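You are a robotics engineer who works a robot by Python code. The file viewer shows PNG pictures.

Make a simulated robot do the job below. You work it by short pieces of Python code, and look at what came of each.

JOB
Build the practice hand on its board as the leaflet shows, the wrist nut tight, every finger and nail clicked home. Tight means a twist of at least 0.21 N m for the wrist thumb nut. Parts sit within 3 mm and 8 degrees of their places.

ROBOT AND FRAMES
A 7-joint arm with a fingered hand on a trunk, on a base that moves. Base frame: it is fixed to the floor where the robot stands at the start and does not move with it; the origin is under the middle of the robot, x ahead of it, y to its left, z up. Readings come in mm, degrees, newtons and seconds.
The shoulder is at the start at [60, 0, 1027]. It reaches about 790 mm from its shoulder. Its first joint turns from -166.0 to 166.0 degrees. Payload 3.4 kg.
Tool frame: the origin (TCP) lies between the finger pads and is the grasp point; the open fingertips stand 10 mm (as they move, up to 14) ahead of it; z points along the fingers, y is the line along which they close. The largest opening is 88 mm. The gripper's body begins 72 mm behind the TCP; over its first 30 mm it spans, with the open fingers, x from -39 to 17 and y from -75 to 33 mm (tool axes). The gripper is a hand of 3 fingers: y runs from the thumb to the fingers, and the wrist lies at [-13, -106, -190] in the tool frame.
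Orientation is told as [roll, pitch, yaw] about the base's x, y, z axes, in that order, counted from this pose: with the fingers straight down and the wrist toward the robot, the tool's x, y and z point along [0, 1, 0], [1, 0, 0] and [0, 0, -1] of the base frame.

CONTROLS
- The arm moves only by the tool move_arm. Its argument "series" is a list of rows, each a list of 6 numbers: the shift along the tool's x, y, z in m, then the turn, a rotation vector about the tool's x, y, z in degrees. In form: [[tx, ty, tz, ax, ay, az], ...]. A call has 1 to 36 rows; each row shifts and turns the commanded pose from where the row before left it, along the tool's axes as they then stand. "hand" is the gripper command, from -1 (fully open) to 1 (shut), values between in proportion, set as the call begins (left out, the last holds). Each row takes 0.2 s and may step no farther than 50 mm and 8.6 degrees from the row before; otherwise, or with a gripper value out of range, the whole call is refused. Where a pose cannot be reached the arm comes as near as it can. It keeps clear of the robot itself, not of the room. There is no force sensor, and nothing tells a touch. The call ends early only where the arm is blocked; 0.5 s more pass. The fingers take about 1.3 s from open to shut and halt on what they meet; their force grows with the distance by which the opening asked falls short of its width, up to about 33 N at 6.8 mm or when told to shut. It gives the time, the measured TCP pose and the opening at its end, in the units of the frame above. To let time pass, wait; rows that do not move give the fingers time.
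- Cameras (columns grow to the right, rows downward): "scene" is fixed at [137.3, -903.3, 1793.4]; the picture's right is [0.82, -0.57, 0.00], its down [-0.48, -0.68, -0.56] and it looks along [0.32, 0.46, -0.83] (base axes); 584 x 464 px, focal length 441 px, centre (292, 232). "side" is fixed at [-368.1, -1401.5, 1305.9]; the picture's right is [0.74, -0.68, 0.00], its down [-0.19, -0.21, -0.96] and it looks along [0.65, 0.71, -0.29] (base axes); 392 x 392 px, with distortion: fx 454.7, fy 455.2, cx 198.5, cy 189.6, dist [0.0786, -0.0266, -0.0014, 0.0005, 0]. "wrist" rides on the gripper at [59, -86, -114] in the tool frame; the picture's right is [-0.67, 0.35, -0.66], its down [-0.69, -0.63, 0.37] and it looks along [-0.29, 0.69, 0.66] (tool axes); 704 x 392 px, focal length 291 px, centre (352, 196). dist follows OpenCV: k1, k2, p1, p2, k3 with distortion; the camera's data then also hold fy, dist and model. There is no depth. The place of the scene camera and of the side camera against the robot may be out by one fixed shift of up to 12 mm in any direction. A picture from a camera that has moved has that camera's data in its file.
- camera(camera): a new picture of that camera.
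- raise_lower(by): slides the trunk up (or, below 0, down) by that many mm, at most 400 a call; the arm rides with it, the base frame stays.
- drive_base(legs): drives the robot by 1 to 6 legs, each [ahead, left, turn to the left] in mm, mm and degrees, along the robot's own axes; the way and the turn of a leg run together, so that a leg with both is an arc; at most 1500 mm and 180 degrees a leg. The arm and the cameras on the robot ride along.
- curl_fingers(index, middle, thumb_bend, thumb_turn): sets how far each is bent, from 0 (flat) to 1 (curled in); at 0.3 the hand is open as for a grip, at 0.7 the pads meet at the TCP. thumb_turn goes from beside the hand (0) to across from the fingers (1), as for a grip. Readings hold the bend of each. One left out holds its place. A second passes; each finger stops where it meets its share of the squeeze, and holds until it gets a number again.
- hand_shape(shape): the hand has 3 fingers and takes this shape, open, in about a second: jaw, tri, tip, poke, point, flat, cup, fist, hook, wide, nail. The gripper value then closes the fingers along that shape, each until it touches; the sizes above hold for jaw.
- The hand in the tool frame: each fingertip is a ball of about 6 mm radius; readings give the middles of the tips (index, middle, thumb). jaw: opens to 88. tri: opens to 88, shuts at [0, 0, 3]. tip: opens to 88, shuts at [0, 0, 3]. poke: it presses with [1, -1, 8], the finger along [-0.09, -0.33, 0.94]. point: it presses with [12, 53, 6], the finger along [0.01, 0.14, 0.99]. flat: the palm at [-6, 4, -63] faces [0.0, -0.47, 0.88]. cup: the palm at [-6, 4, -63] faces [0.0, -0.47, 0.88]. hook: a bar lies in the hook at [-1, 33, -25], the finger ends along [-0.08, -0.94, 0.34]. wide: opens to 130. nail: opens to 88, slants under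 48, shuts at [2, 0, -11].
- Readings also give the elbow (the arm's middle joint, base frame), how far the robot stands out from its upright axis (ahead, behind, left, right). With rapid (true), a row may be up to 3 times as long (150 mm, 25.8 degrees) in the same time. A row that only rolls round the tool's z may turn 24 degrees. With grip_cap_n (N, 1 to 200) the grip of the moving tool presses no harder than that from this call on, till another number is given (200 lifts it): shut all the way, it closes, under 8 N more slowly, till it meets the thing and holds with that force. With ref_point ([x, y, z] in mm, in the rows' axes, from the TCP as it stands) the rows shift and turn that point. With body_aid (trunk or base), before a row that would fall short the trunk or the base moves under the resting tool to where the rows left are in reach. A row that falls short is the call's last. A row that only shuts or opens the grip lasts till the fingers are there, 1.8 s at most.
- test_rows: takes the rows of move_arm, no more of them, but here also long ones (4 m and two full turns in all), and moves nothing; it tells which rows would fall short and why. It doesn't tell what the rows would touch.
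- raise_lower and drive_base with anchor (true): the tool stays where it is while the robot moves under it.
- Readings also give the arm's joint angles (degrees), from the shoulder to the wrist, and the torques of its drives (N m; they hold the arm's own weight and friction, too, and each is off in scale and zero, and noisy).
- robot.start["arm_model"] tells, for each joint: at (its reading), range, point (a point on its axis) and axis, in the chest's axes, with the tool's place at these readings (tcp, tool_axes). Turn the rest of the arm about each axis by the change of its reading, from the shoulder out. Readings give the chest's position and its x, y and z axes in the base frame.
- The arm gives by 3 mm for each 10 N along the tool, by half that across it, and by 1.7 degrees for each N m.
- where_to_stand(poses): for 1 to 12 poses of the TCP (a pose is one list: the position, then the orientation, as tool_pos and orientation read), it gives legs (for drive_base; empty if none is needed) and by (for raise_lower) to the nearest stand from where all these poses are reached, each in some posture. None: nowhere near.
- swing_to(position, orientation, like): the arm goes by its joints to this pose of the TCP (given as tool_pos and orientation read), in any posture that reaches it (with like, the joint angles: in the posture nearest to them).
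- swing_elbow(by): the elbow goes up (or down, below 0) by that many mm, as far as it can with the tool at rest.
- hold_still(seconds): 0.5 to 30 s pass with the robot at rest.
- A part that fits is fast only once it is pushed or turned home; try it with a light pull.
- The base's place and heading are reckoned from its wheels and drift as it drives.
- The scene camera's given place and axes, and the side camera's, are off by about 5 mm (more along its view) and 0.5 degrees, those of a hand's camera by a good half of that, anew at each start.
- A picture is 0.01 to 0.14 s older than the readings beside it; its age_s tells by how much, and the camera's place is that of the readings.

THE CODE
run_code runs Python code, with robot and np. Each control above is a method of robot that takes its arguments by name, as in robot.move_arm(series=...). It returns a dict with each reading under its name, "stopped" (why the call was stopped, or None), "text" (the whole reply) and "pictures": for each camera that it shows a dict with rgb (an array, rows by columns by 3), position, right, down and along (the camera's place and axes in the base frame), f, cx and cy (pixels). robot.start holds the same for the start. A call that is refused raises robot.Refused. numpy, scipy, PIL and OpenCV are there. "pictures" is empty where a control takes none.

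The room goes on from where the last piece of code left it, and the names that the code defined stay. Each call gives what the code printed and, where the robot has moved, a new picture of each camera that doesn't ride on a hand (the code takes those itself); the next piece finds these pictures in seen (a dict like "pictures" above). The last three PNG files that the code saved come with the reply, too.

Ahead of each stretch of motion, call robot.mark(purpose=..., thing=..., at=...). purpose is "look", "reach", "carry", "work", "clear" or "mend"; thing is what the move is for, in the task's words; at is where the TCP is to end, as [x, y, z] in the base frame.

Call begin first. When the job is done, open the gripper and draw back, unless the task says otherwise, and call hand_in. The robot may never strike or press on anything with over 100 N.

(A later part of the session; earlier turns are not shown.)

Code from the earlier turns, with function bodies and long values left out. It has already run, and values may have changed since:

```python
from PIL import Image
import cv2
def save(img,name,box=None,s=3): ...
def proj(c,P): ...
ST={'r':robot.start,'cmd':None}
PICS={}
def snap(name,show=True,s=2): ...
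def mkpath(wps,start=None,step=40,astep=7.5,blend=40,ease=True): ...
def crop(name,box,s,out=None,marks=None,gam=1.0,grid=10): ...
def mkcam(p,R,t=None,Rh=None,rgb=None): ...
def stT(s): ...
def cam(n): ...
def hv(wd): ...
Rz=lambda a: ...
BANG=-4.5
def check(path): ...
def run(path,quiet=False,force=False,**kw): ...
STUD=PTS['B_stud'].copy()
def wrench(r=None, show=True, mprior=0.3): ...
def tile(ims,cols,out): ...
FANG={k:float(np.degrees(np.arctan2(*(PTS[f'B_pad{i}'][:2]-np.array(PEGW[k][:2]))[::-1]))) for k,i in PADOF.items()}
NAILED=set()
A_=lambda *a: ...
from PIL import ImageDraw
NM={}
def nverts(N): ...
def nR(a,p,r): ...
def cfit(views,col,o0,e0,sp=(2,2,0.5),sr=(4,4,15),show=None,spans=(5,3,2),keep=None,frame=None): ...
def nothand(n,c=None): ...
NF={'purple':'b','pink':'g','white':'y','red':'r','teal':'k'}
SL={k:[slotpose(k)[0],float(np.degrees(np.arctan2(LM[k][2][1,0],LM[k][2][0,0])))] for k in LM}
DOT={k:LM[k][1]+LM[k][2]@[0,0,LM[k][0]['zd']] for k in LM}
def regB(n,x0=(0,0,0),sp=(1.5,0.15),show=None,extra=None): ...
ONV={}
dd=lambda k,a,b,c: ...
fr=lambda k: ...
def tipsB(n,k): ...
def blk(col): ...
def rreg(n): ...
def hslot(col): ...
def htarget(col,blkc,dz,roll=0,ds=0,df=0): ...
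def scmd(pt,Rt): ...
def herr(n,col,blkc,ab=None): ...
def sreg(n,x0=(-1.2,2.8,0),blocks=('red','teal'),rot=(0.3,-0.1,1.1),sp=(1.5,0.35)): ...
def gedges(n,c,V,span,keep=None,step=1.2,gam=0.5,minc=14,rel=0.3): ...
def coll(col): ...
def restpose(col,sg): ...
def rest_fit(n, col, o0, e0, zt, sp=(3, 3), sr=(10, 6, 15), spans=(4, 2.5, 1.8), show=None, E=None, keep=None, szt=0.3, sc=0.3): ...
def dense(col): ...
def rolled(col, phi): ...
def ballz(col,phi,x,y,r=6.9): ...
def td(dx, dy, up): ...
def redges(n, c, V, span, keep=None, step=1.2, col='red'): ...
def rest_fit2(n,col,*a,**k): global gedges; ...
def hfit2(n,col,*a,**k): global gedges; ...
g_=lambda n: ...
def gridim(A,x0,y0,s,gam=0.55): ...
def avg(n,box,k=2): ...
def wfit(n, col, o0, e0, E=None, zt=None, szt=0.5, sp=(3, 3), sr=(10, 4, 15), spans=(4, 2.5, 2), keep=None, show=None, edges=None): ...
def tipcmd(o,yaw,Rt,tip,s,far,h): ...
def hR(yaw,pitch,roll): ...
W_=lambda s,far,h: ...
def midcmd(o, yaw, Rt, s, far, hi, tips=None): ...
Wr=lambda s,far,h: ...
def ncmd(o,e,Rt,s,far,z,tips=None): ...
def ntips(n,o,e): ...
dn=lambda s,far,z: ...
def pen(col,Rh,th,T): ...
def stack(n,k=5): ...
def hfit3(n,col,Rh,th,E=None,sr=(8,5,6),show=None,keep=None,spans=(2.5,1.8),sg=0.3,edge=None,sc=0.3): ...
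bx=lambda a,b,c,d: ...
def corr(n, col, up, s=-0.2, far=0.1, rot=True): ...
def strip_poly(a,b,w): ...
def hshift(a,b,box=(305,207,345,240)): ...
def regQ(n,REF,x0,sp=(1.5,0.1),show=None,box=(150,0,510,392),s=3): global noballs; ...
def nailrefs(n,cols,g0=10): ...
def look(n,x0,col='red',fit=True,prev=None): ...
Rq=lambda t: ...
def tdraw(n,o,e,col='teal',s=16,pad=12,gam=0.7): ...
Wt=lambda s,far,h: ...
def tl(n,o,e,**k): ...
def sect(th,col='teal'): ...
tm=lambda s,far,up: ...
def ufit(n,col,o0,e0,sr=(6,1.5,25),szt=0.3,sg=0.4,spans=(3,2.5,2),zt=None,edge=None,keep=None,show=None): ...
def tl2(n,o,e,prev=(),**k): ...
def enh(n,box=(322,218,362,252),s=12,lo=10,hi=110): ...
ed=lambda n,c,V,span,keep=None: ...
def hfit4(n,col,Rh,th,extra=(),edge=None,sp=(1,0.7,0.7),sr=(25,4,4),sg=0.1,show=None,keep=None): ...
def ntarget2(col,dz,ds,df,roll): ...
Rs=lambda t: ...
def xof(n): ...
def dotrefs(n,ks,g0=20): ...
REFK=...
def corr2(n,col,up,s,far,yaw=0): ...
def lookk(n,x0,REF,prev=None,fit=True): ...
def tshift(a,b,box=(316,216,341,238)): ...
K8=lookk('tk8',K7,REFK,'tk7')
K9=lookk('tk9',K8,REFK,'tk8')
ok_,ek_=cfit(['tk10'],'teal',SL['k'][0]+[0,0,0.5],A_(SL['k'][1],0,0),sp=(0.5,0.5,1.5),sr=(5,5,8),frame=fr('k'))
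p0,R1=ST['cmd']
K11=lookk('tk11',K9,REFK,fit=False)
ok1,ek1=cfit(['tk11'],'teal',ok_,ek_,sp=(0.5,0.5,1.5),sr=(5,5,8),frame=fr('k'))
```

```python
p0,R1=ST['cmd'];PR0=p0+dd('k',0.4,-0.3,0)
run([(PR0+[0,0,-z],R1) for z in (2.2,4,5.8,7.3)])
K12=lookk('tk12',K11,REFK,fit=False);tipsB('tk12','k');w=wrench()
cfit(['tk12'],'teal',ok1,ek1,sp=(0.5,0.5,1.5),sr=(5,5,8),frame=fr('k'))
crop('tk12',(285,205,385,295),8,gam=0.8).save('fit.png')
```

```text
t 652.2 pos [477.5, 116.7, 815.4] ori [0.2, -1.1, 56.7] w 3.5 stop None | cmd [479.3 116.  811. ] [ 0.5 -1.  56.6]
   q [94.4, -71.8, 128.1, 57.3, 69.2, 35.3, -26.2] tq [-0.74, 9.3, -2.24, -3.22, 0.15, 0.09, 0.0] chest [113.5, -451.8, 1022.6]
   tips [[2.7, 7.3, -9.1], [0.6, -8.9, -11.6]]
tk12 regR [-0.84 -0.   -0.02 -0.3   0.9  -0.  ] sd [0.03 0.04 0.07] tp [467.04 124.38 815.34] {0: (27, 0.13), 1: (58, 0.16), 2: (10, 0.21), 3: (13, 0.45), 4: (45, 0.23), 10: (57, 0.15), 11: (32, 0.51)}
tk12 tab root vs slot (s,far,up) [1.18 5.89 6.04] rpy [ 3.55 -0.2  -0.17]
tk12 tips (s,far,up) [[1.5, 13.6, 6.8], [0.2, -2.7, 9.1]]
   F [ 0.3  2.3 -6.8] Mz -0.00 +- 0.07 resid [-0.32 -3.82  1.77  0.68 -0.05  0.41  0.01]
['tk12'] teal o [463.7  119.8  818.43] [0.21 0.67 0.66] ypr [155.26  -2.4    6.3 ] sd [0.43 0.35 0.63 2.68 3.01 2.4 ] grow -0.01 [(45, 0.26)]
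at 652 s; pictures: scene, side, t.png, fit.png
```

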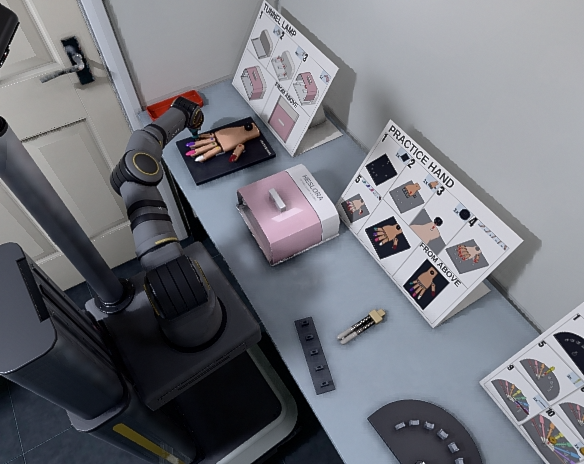

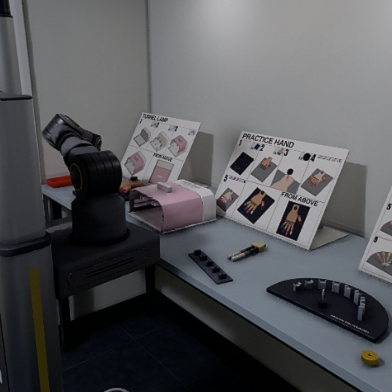

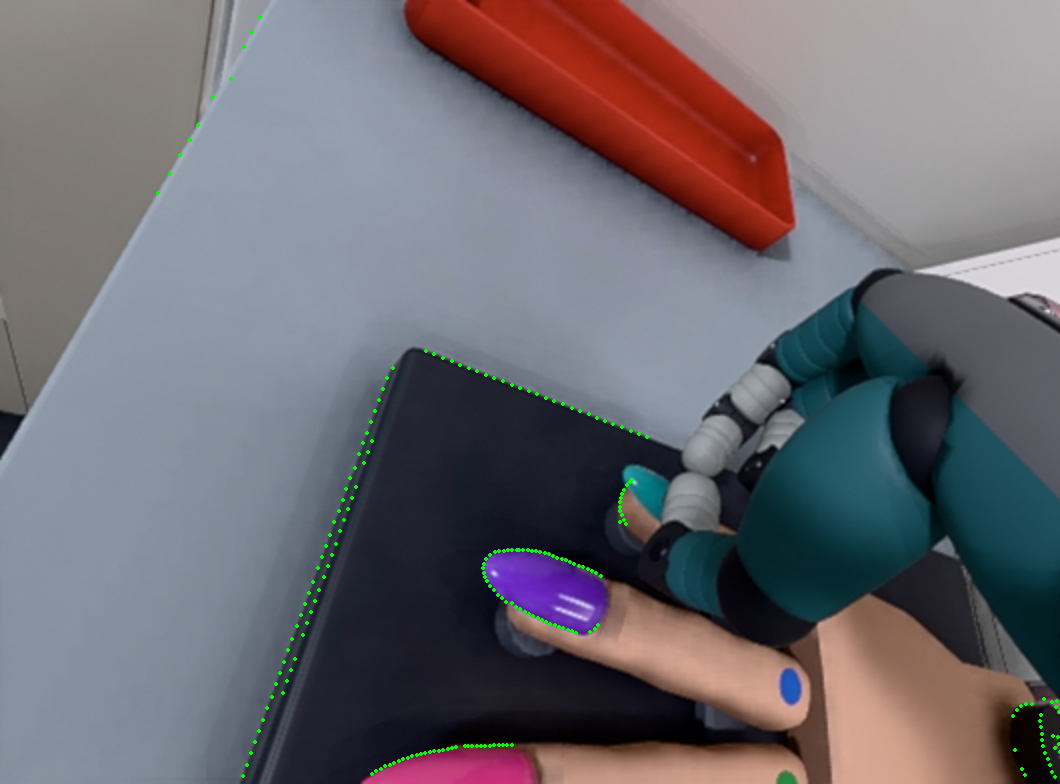

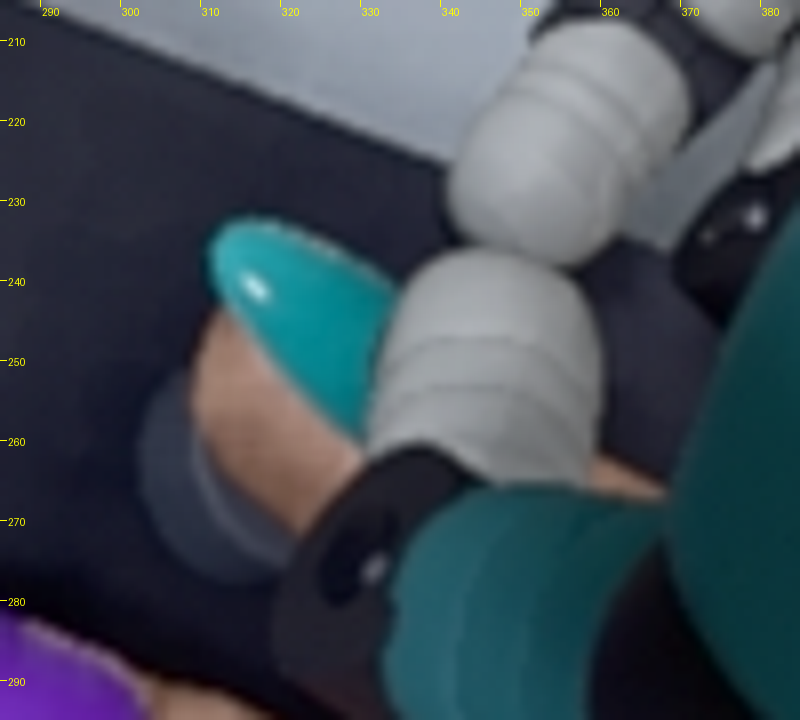

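```python
run([(PR0+dd('k',0,0,-9.5),R1),(PR0+dd('k',0,-0.2,-11.2),R1),(PR0+dd('k',0,-0.3,-12.5),R1)])
K13=lookk('tk13',K12,REFK,fit=False);tipsB('tk13','k');w=wrench()
ok3,ek3=cfit(['tk13'],'teal',ok1,ek1,sp=(0.5,0.5,1.5),sr=(5,5,8),frame=fr('k'))
crop('tk13',(285,205,385,295),8,gam=0.8).save('fit.png')
```

```text
t 653.4 pos [476.2, 116.8, 814.4] ori [0.3, -1.3, 56.8] w 4.3 stop None | cmd [479.1 115.8 805.8] [ 0.5 -1.  56.6]
   q [94.5, -71.8, 128.3, 57.5, 69.5, 34.8, -26.7] tq [-0.99, 5.79, -0.22, -1.07, 0.0, 0.45, -0.07] chest [113.5, -452.2, 1022.7]
   tips [[2.7, 7.3, -9.1], [2.0, -7.1, -12.7]]
tk13 regR [-0.   -0.53 -0.95 -0.28  0.84 -0.03] sd [0.03 0.04 0.07] tp [467.03 123.33 813.96] {0: (27, 0.15), 1: (58, 0.17), 2: (10, 0.2), 3: (14, 0.49), 4: (45, 0.27), 10: (57, 0.14), 11: (35, 0.31)}
tk13 tab root vs slot (s,far,up) [0.7  4.91 4.66] rpy [ 3.29 -0.22 -0.15]
tk13 tips (s,far,up) [[1.0, 12.6, 5.4], [1.0, -1.8, 8.8]]
   F [  1.2   4.  -14.5] Mz 0.03 +- 0.07 resid [-0.57 -7.41  3.75  2.82 -0.2   0.78 -0.06]
['tk13'] teal o [463.68 119.82 818.47] [0.24 0.68 0.7 ] ypr [155.26  -2.62   5.37] sd [0.43 0.36 0.64 2.73 2.99 2.45] grow -0.01 [(42, 0.29)]
at 653 s; pictures: scene, side, t.png, fit.png
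```

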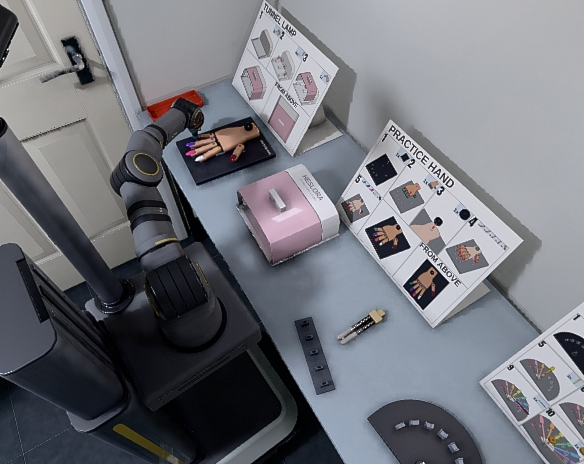

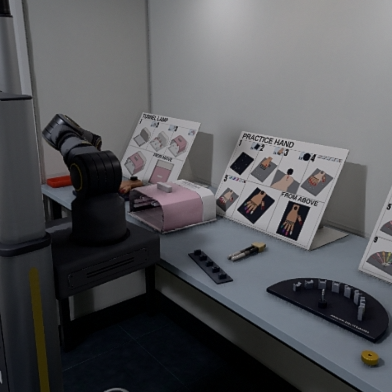

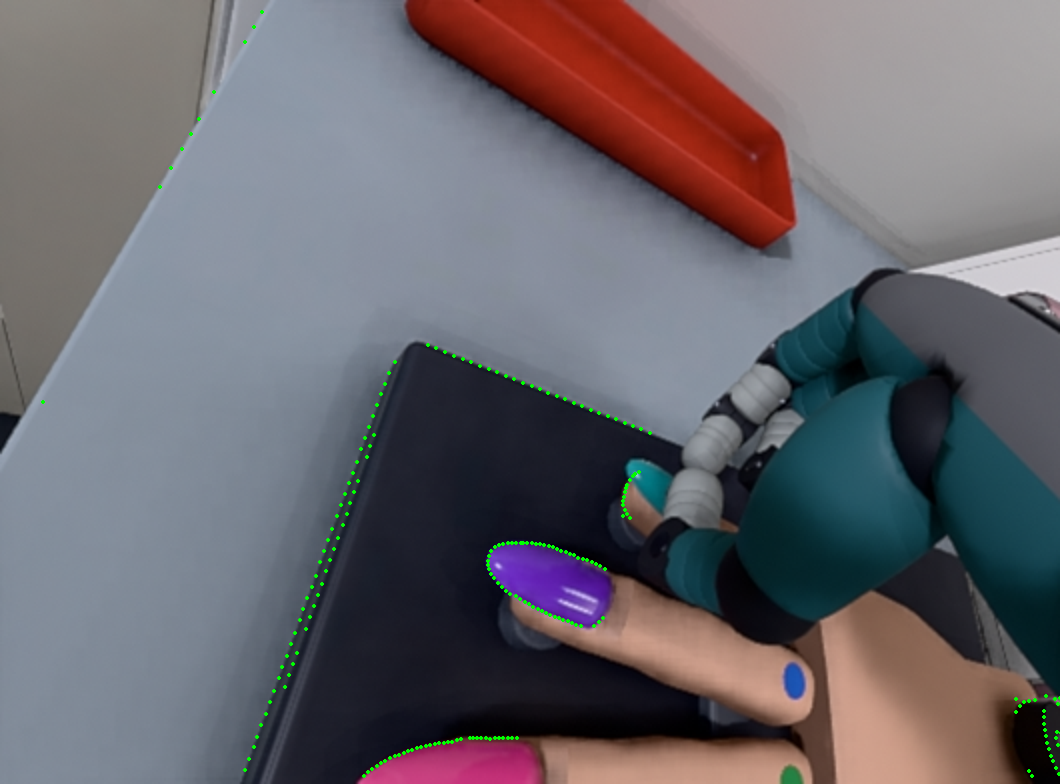

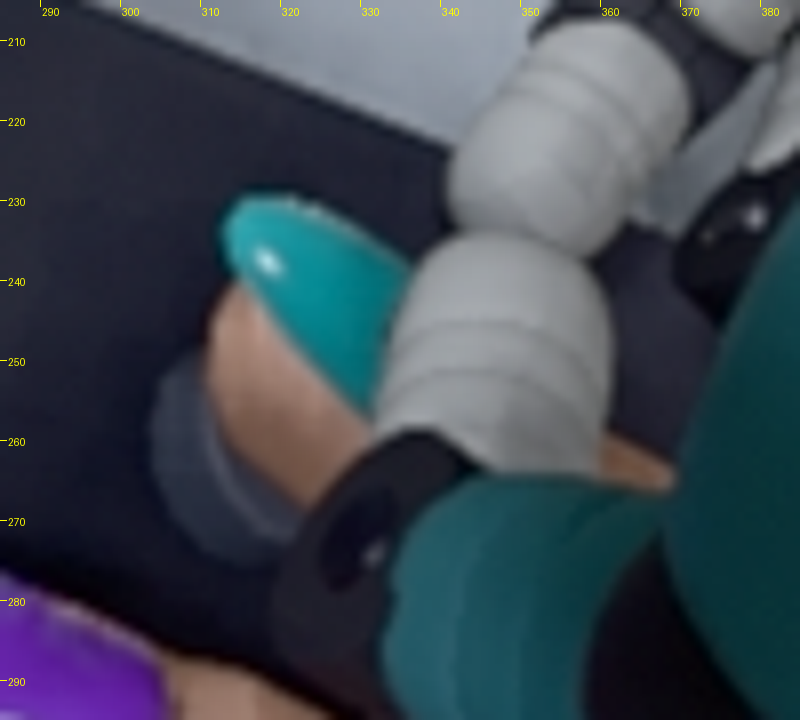

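```python
NAILED.add('k');ONV['teal']=nverts(NM['teal'][0])@nR(*ek3).T+ok3
KP_=np.array([ONV[k].reshape(-1,3).mean(0) for k in ONV]+[STUD]+[DOT[k] for k in DOT]);Qm,tq=stT('B3')
kh=nothand('tk11');best=[]
for x in range(380,620,20):
  for y in range(-140,140,20):
    for z in (940,970,1000):
      for yaw in (147,160,175):
        p=A_(x,y,z);R=hR(yaw,0,0);c=mkcam(Qm@p+tq,Qm@R);U=proj(c,KP_)
        m=min(U[:,0].min(),U[:,1].min(),392-U[:,1].max(),275-U[:,0].max())
        if m>15: best.append((round(np.linalg.norm(p-ST['cmd'][0])+2*abs(yaw-147)),x,y,z,yaw,round(m)))
print(sorted(best)[:15])
```

```text
[(288, 580, 40, 1000, 175, 15), (304, 600, 20, 1000, 175, 22), (328, 600, -120, 1000, 147, 19), (343, 600, -140, 1000, 147, 19)]
at 653 s; pictures: none, as the robot has not moved
```

```python
poly=np.array([[340,200],[370,140],[445,120],[704,140],[704,392],[250,392],[260,290],[345,260]],np.float32);best=[]
for x in range(420,560,20):
  for y in range(-140,100,20):
    for z in (930,950,970,990):
        p=A_(x,y,z);R=hR(147,0,0);c=mkcam(Qm@p+tq,Qm@R);U=proj(c,KP_)
        m=[min(u[0],u[1],392-u[1],-cv2.pointPolygonTest(poly,(float(u[0]),float(u[1])),True)) for u in U]
        if min(m[:5])>15: best.append((round(np.linalg.norm(p-ST['cmd'][0])),x,y,z,round(min(m[:5])),round(m[5]),round(min(m[6:]))))
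print(sorted(best)[:12]);print([b for b in sorted(best) if b[5]>5][:8]);print([b for b in sorted(best) if b[6]>5][:8])
```

```text
[(162, 520, 20, 930, 16, -10, -36), (168, 540, 20, 930, 24, 2, -14), (175, 520, 0, 930, 16, -10, -12), (178, 520, 20, 950, 26, -5, -25), (180, 540, 0, 930, 45, 6, -5), (183, 540, 20, 950, 25, 2, -3), (188, 520, -20, 930, 17, -10, 10), (189, 520, 0, 950, 26, 3, -12), (194, 520, 20, 970, 29, -5, -14), (194, 540, -20, 930, 45, 5, 19), (195, 540, 0, 950, 54, 18, -2), (200, 540, 20, 970, 26, 2, 7)]
[(180, 540, 0, 930, 45, 6, -5), (195, 540, 0, 950, 54, 18, -2), (205, 520, 0, 970, 36, 13, -11), (207, 540, -20, 950, 53, 17, 18), (210, 540, 0, 970, 56, 20, 8), (217, 520, -20, 970, 35, 14, 9), (219, 500, 0, 990, 20, 6, -17), (221, 520, 0, 990, 44, 12, -4)]
[(188, 520, -20, 930, 17, -10, 10), (194, 540, -20, 930, 45, 5, 19), (200, 540, 20, 970, 26, 2, 7), (202, 520, -20, 950, 27, 3, 10), (203, 520, -40, 930, 22, -10, 31), (207, 540, -20, 950, 53, 17, 18), (208, 540, -40, 930, 46, 5, 40), (210, 540, 0, 970, 56, 20, 8)]
at 653 s; pictures: none, as the robot has not moved
```

```python
p0,R1=ST['cmd'];pe=A_(520,-35,975);Re=hR(150,0,0)
first=[(p0+[0,0,-1],R1),(p0+[0,0,-1],R1)]
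lift=[(p0+[0,0.2,6],R1),(p0+[0,0.3,13],R1),(p0+[0,0.3,24],R1)]
rest=mkpath([(p0+[0,0,60],R1),(p0+[15,-50,130],Re),(pe,Re)],start=lift[-1],step=42,blend=40)
ok,t=check(first+lift+rest);print(t);assert ok
run(first[:1],force=True,quiet=True);wrench()
robot.mark(purpose='clear',thing='teal nail',at=pe.tolist())
run(lift+rest[:2],quiet=True);run(rest[2:],hand=-1)
c=snap('fin',show=False);stack('fin',3);save(PICS['fin']['rgb'],'fin.png',None,2);print(c['width'])
c=regB('fin',sp=(3,0.3))
for col in ['red','white','pink','purple','teal']:
    k=NF[col];o,e=cfit(['fin'],col,SL[k][0]+[0,0,0.7],A_(SL[k][1],0,0),sp=(1,1,0.7),sr=(8,1.5,3),frame=fr(k),spans=(3,2));print('   yaw off %.1f'%(e[0]-SL[k][1]))
```

```text
every row is in reach
fingertips at the last pose, as now bent (base frame): [[519.0, -25.0, 985.0], [523.0, -39.0, 1015.0], [513.0, -38.0, 988.0]]
   F [  0.9   2.6 -17.1] Mz -0.06 +- 0.07 resid [-0.14 -9.71  4.13  3.58 -0.5   1.21 -0.04]
t 657.6 pos [517.1, -33.0, 978.5] ori [0.0, 0.1, 59.9] w 79.4 stop None | cmd [520. -35. 975.] [ 0.   0.  59.7]
   q [89.6, -38.4, 117.3, 87.0, 63.0, 48.1, -49.4] tq [0.14, 8.22, -3.76, -5.09, 0.21, -0.11, 0.03] chest [113.6, -450.4, 1023.2]
79.4
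fin regB [ 0.45  2.46  0.66 -0.7   0.29  0.06] sd [0.96 0.58 0.67] tp [516.36 -21.17 979.12] slots {} dots {'y': [-0.6, 0.0], 'g': [-0.4, -0.0], 'r': [-0.5, -0.1], 'b': [-0.2, -0.0], 'k': [-0.5, 0.1]} {'purple': 72, 'pink': 95, 'white': 97, 'red': 84, 'teal': 52} med 0.72
['fin'] red o [520.93 -20.36 819.34] [0.39 0.22 0.65] ypr [-149.09   -2.49    1.48] sd [0.25 0.17 0.68 0.87 1.36 2.75] grow 0.25 [(85, 0.57)]
   yaw off -6.4
['fin'] white o [435.7   29.57 818.73] [0.15 0.11 0.4 ] ypr [-173.28   -0.18   -3.72] sd [0.1  0.26 0.7  0.69 1.48 3.09] grow -0.08 [(97, 0.46)]
   yaw off 1.5
['fin'] pink o [424.17  62.7  819.31] [-0.18 -0.14  0.95] ypr [173.83   0.78   5.01] sd [0.12 0.34 0.68 1.13 1.49 2.65] grow 0.35 [(95, 0.66)]
   yaw off -1.4
['fin'] purple o [437.59  96.19 818.81] [-0.21  0.34  1.02] ypr [166.95  -0.31   2.57] sd [0.14 0.42 0.68 1.24 1.44 2.31] grow 0.23 [(71, 0.39)]
   yaw off 3.5
['fin'] teal o [463.96 119.38 818.62] [-0.21  0.42  0.84] ypr [153.9   -0.8    2.62] sd [0.18 0.46 0.63 1.55 1.53 2.94] grow -0.03 [(52, 0.53)]
   yaw off 0.9
at 658 s; pictures: scene, side, fin.png
```

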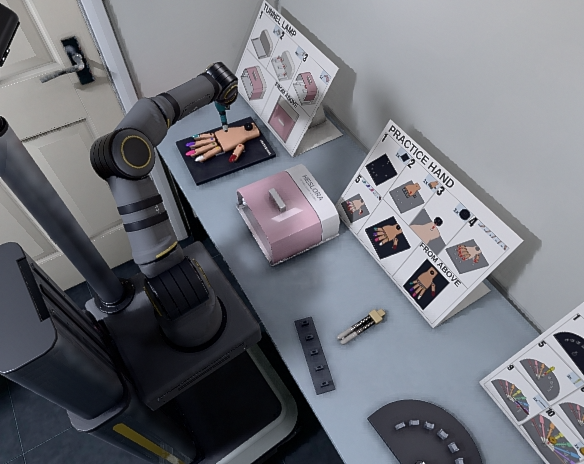

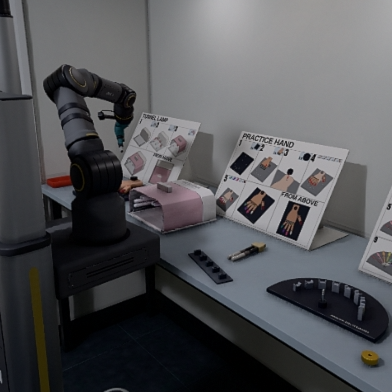

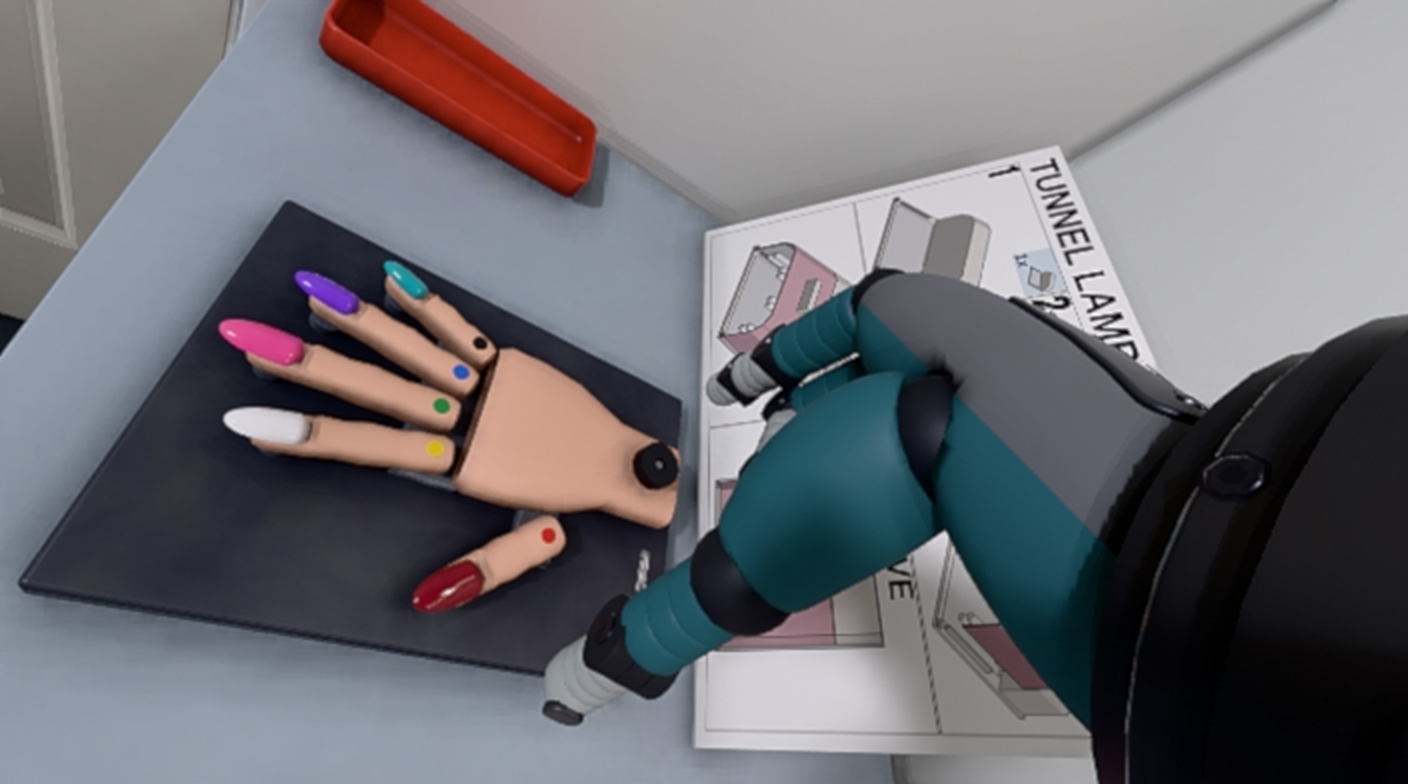

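```python
k='r'
for views in (['fin'],['rd12'],['rd8'],['fin','rd12']):
    o,e=cfit(views,'red',SL[k][0]+[0,0,0.7],A_(SL[k][1]-4,0,0),sp=(1,1,0.7),sr=(8,1.5,3),frame=fr(k),spans=(3,2,1.5));print('   yaw off %.1f'%(e[0]-SL[k][1]))
def ortho(n,o,ang,z,w=(-55,30),h=(-22,22),s=12):
    c=cam(n);S,Fa=np.meshgrid(np.arange(w[0],w[1],1/s),np.arange(h[0],h[1],1/s));P=np.stack([S,-Fa,0*S],-1)@Rz(ang).T+[o[0],o[1],z];U=proj(c,P.reshape(-1,3)).reshape(*S.shape,2).astype(np.float32)-0.5
    im=Image.fromarray(cv2.remap(PICS[n]['rgb'],U[...,0],U[...,1],cv2.INTER_CUBIC));d=ImageDraw.Draw(im);d.line([(0,-h[0]*s),(im.width,-h[0]*s)],fill=(0,255,0));d.line([(-w[0]*s,0),(-w[0]*s,im.height)],fill=(0,255,0));return im
tile([ortho('fin',SL['r'][0],SL['r'][1],819.5),ortho('r11',SL['r'][0],SL['r'][1],818.7)],1,'t.png')
print(FANG if len(str(FANG))<400 else '',BANG)
```

```text
['fin'] red o [520.92 -20.35 819.35] [0.39 0.23 0.66] ypr [-148.82   -1.93    1.93] sd [0.25 0.17 0.68 0.84 1.34 2.86] grow 0.25 [(85, 0.55)]
   yaw off -6.1
['rd12'] red o [520.78 -20.   819.39] [0.28 0.6  0.7 ] ypr [-144.93    0.19    1.85] sd [0.23 0.51 0.6  1.54 1.4  1.17] grow -0.04 [(61, 0.36)]
   yaw off -2.2
['rd8'] red o [521.03 -20.21 819.24] [0.21 0.28 0.55] ypr [-145.67    0.59    2.26] sd [0.14 0.53 0.56 1.19 0.97 1.13] grow -0.05 [(76, 0.36)]
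   yaw off -3.0
['fin', 'rd12'] red o [521.07 -20.07 819.26] [0.1  0.37 0.57] ypr [-147.8     1.77    3.1 ] sd [0.09 0.11 0.19 0.65 0.75 0.78] grow 0.13 [(87, 0.62), (58, 0.32)]
   yaw off -5.1
{'y': -174.99365544881073, 'g': 175.04106213542525, 'b': 164.89111153685536, 'k': 152.8, 'r': -142.13160089167212} -4.5
at 658 s; pictures: t.png
```

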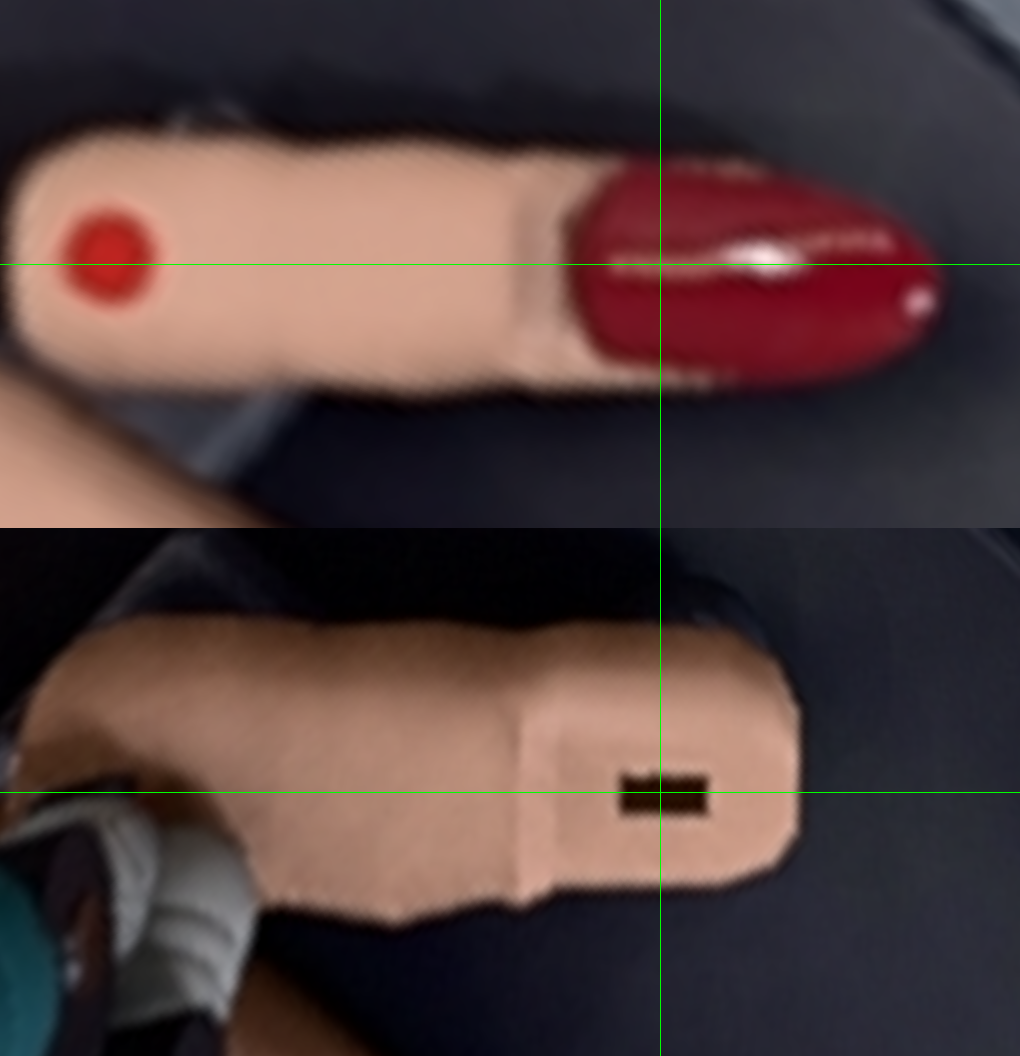

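```python
a=robot.start['pictures']['scene']['rgb'];b=robot.camera(camera='scene')['pictures']['scene']['rgb']
up=lambda A:Image.fromarray(A[:,120:]).resize((464*3//2,464*3//2),Image.BICUBIC)
tile([up(a),up(b)],2,'t.png');crop('fin',(90,110,360,330),5,gam=0.85).save('fit.png')
print(ST['r']['width'],ST['r']['tool_pos'])
```

```text
79.4 [517.1, -33.0, 978.5]
at 660 s; pictures: t.png, fit.png
```

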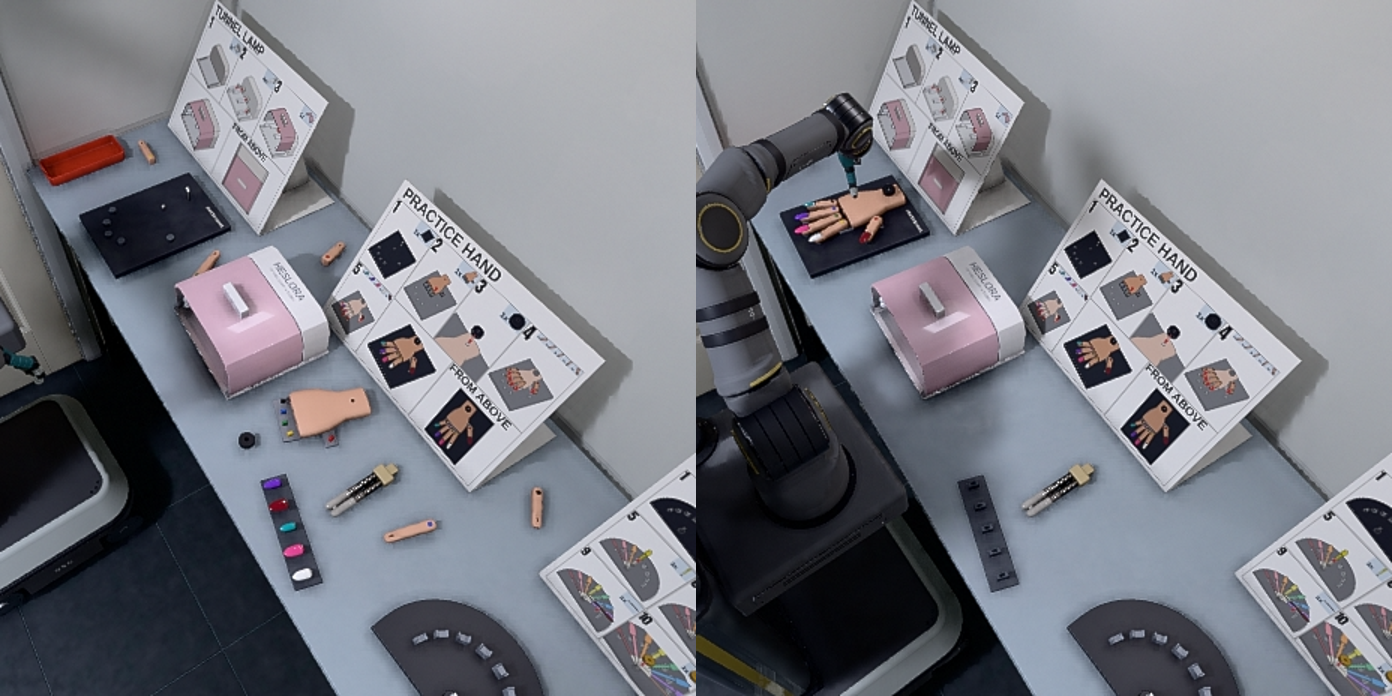

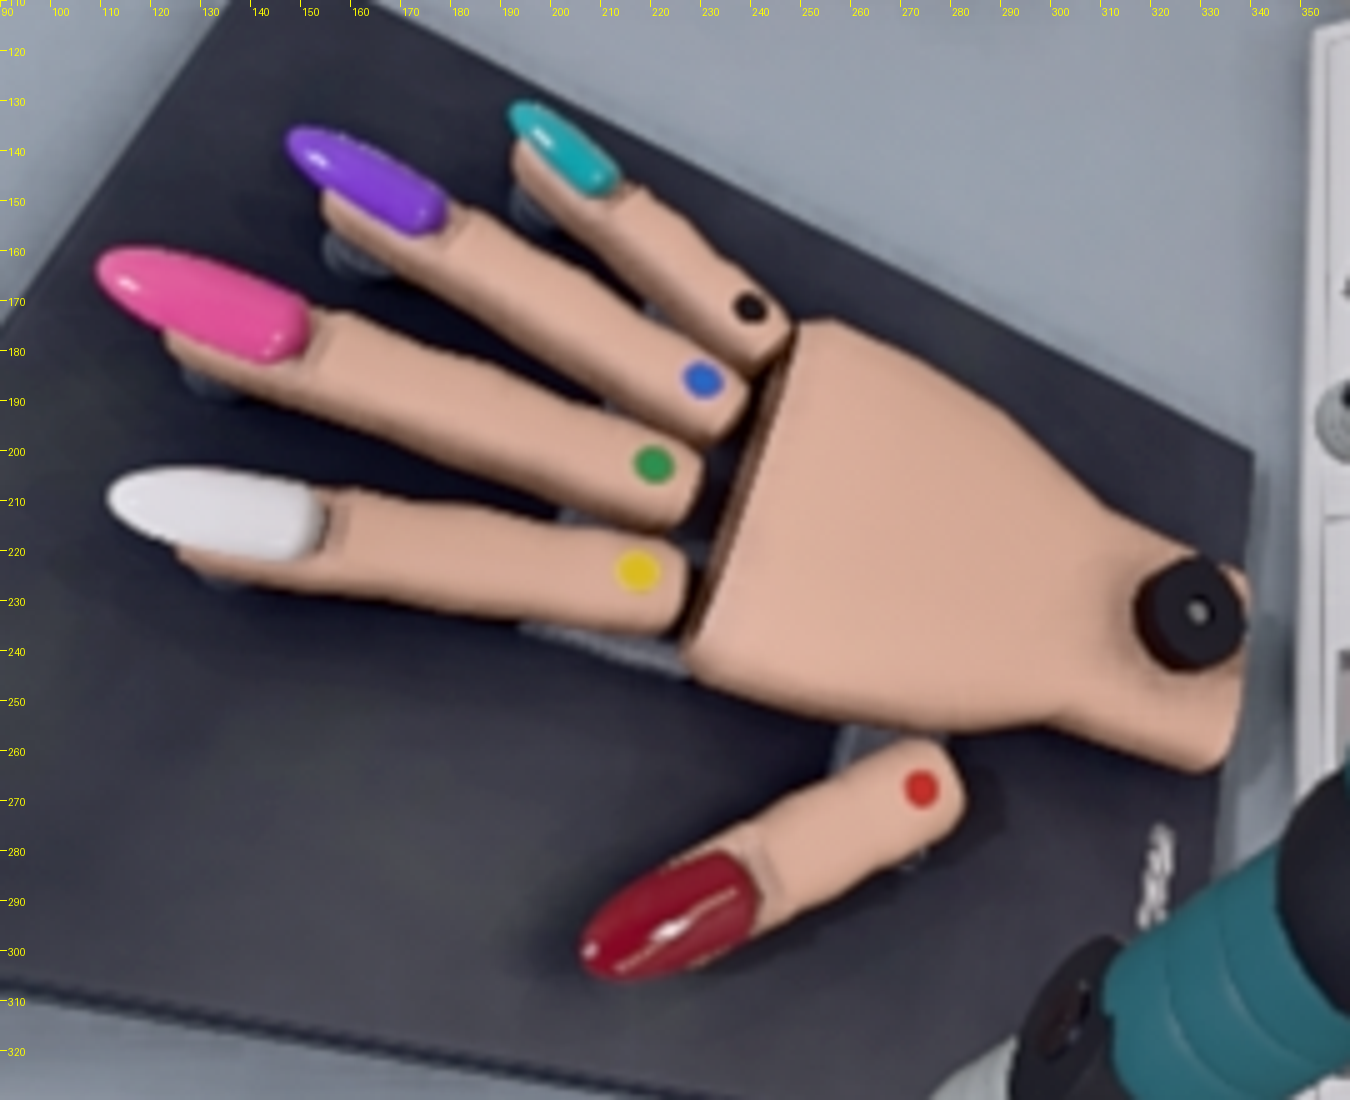

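Request:
hand_in()

```text
Handed in.
```

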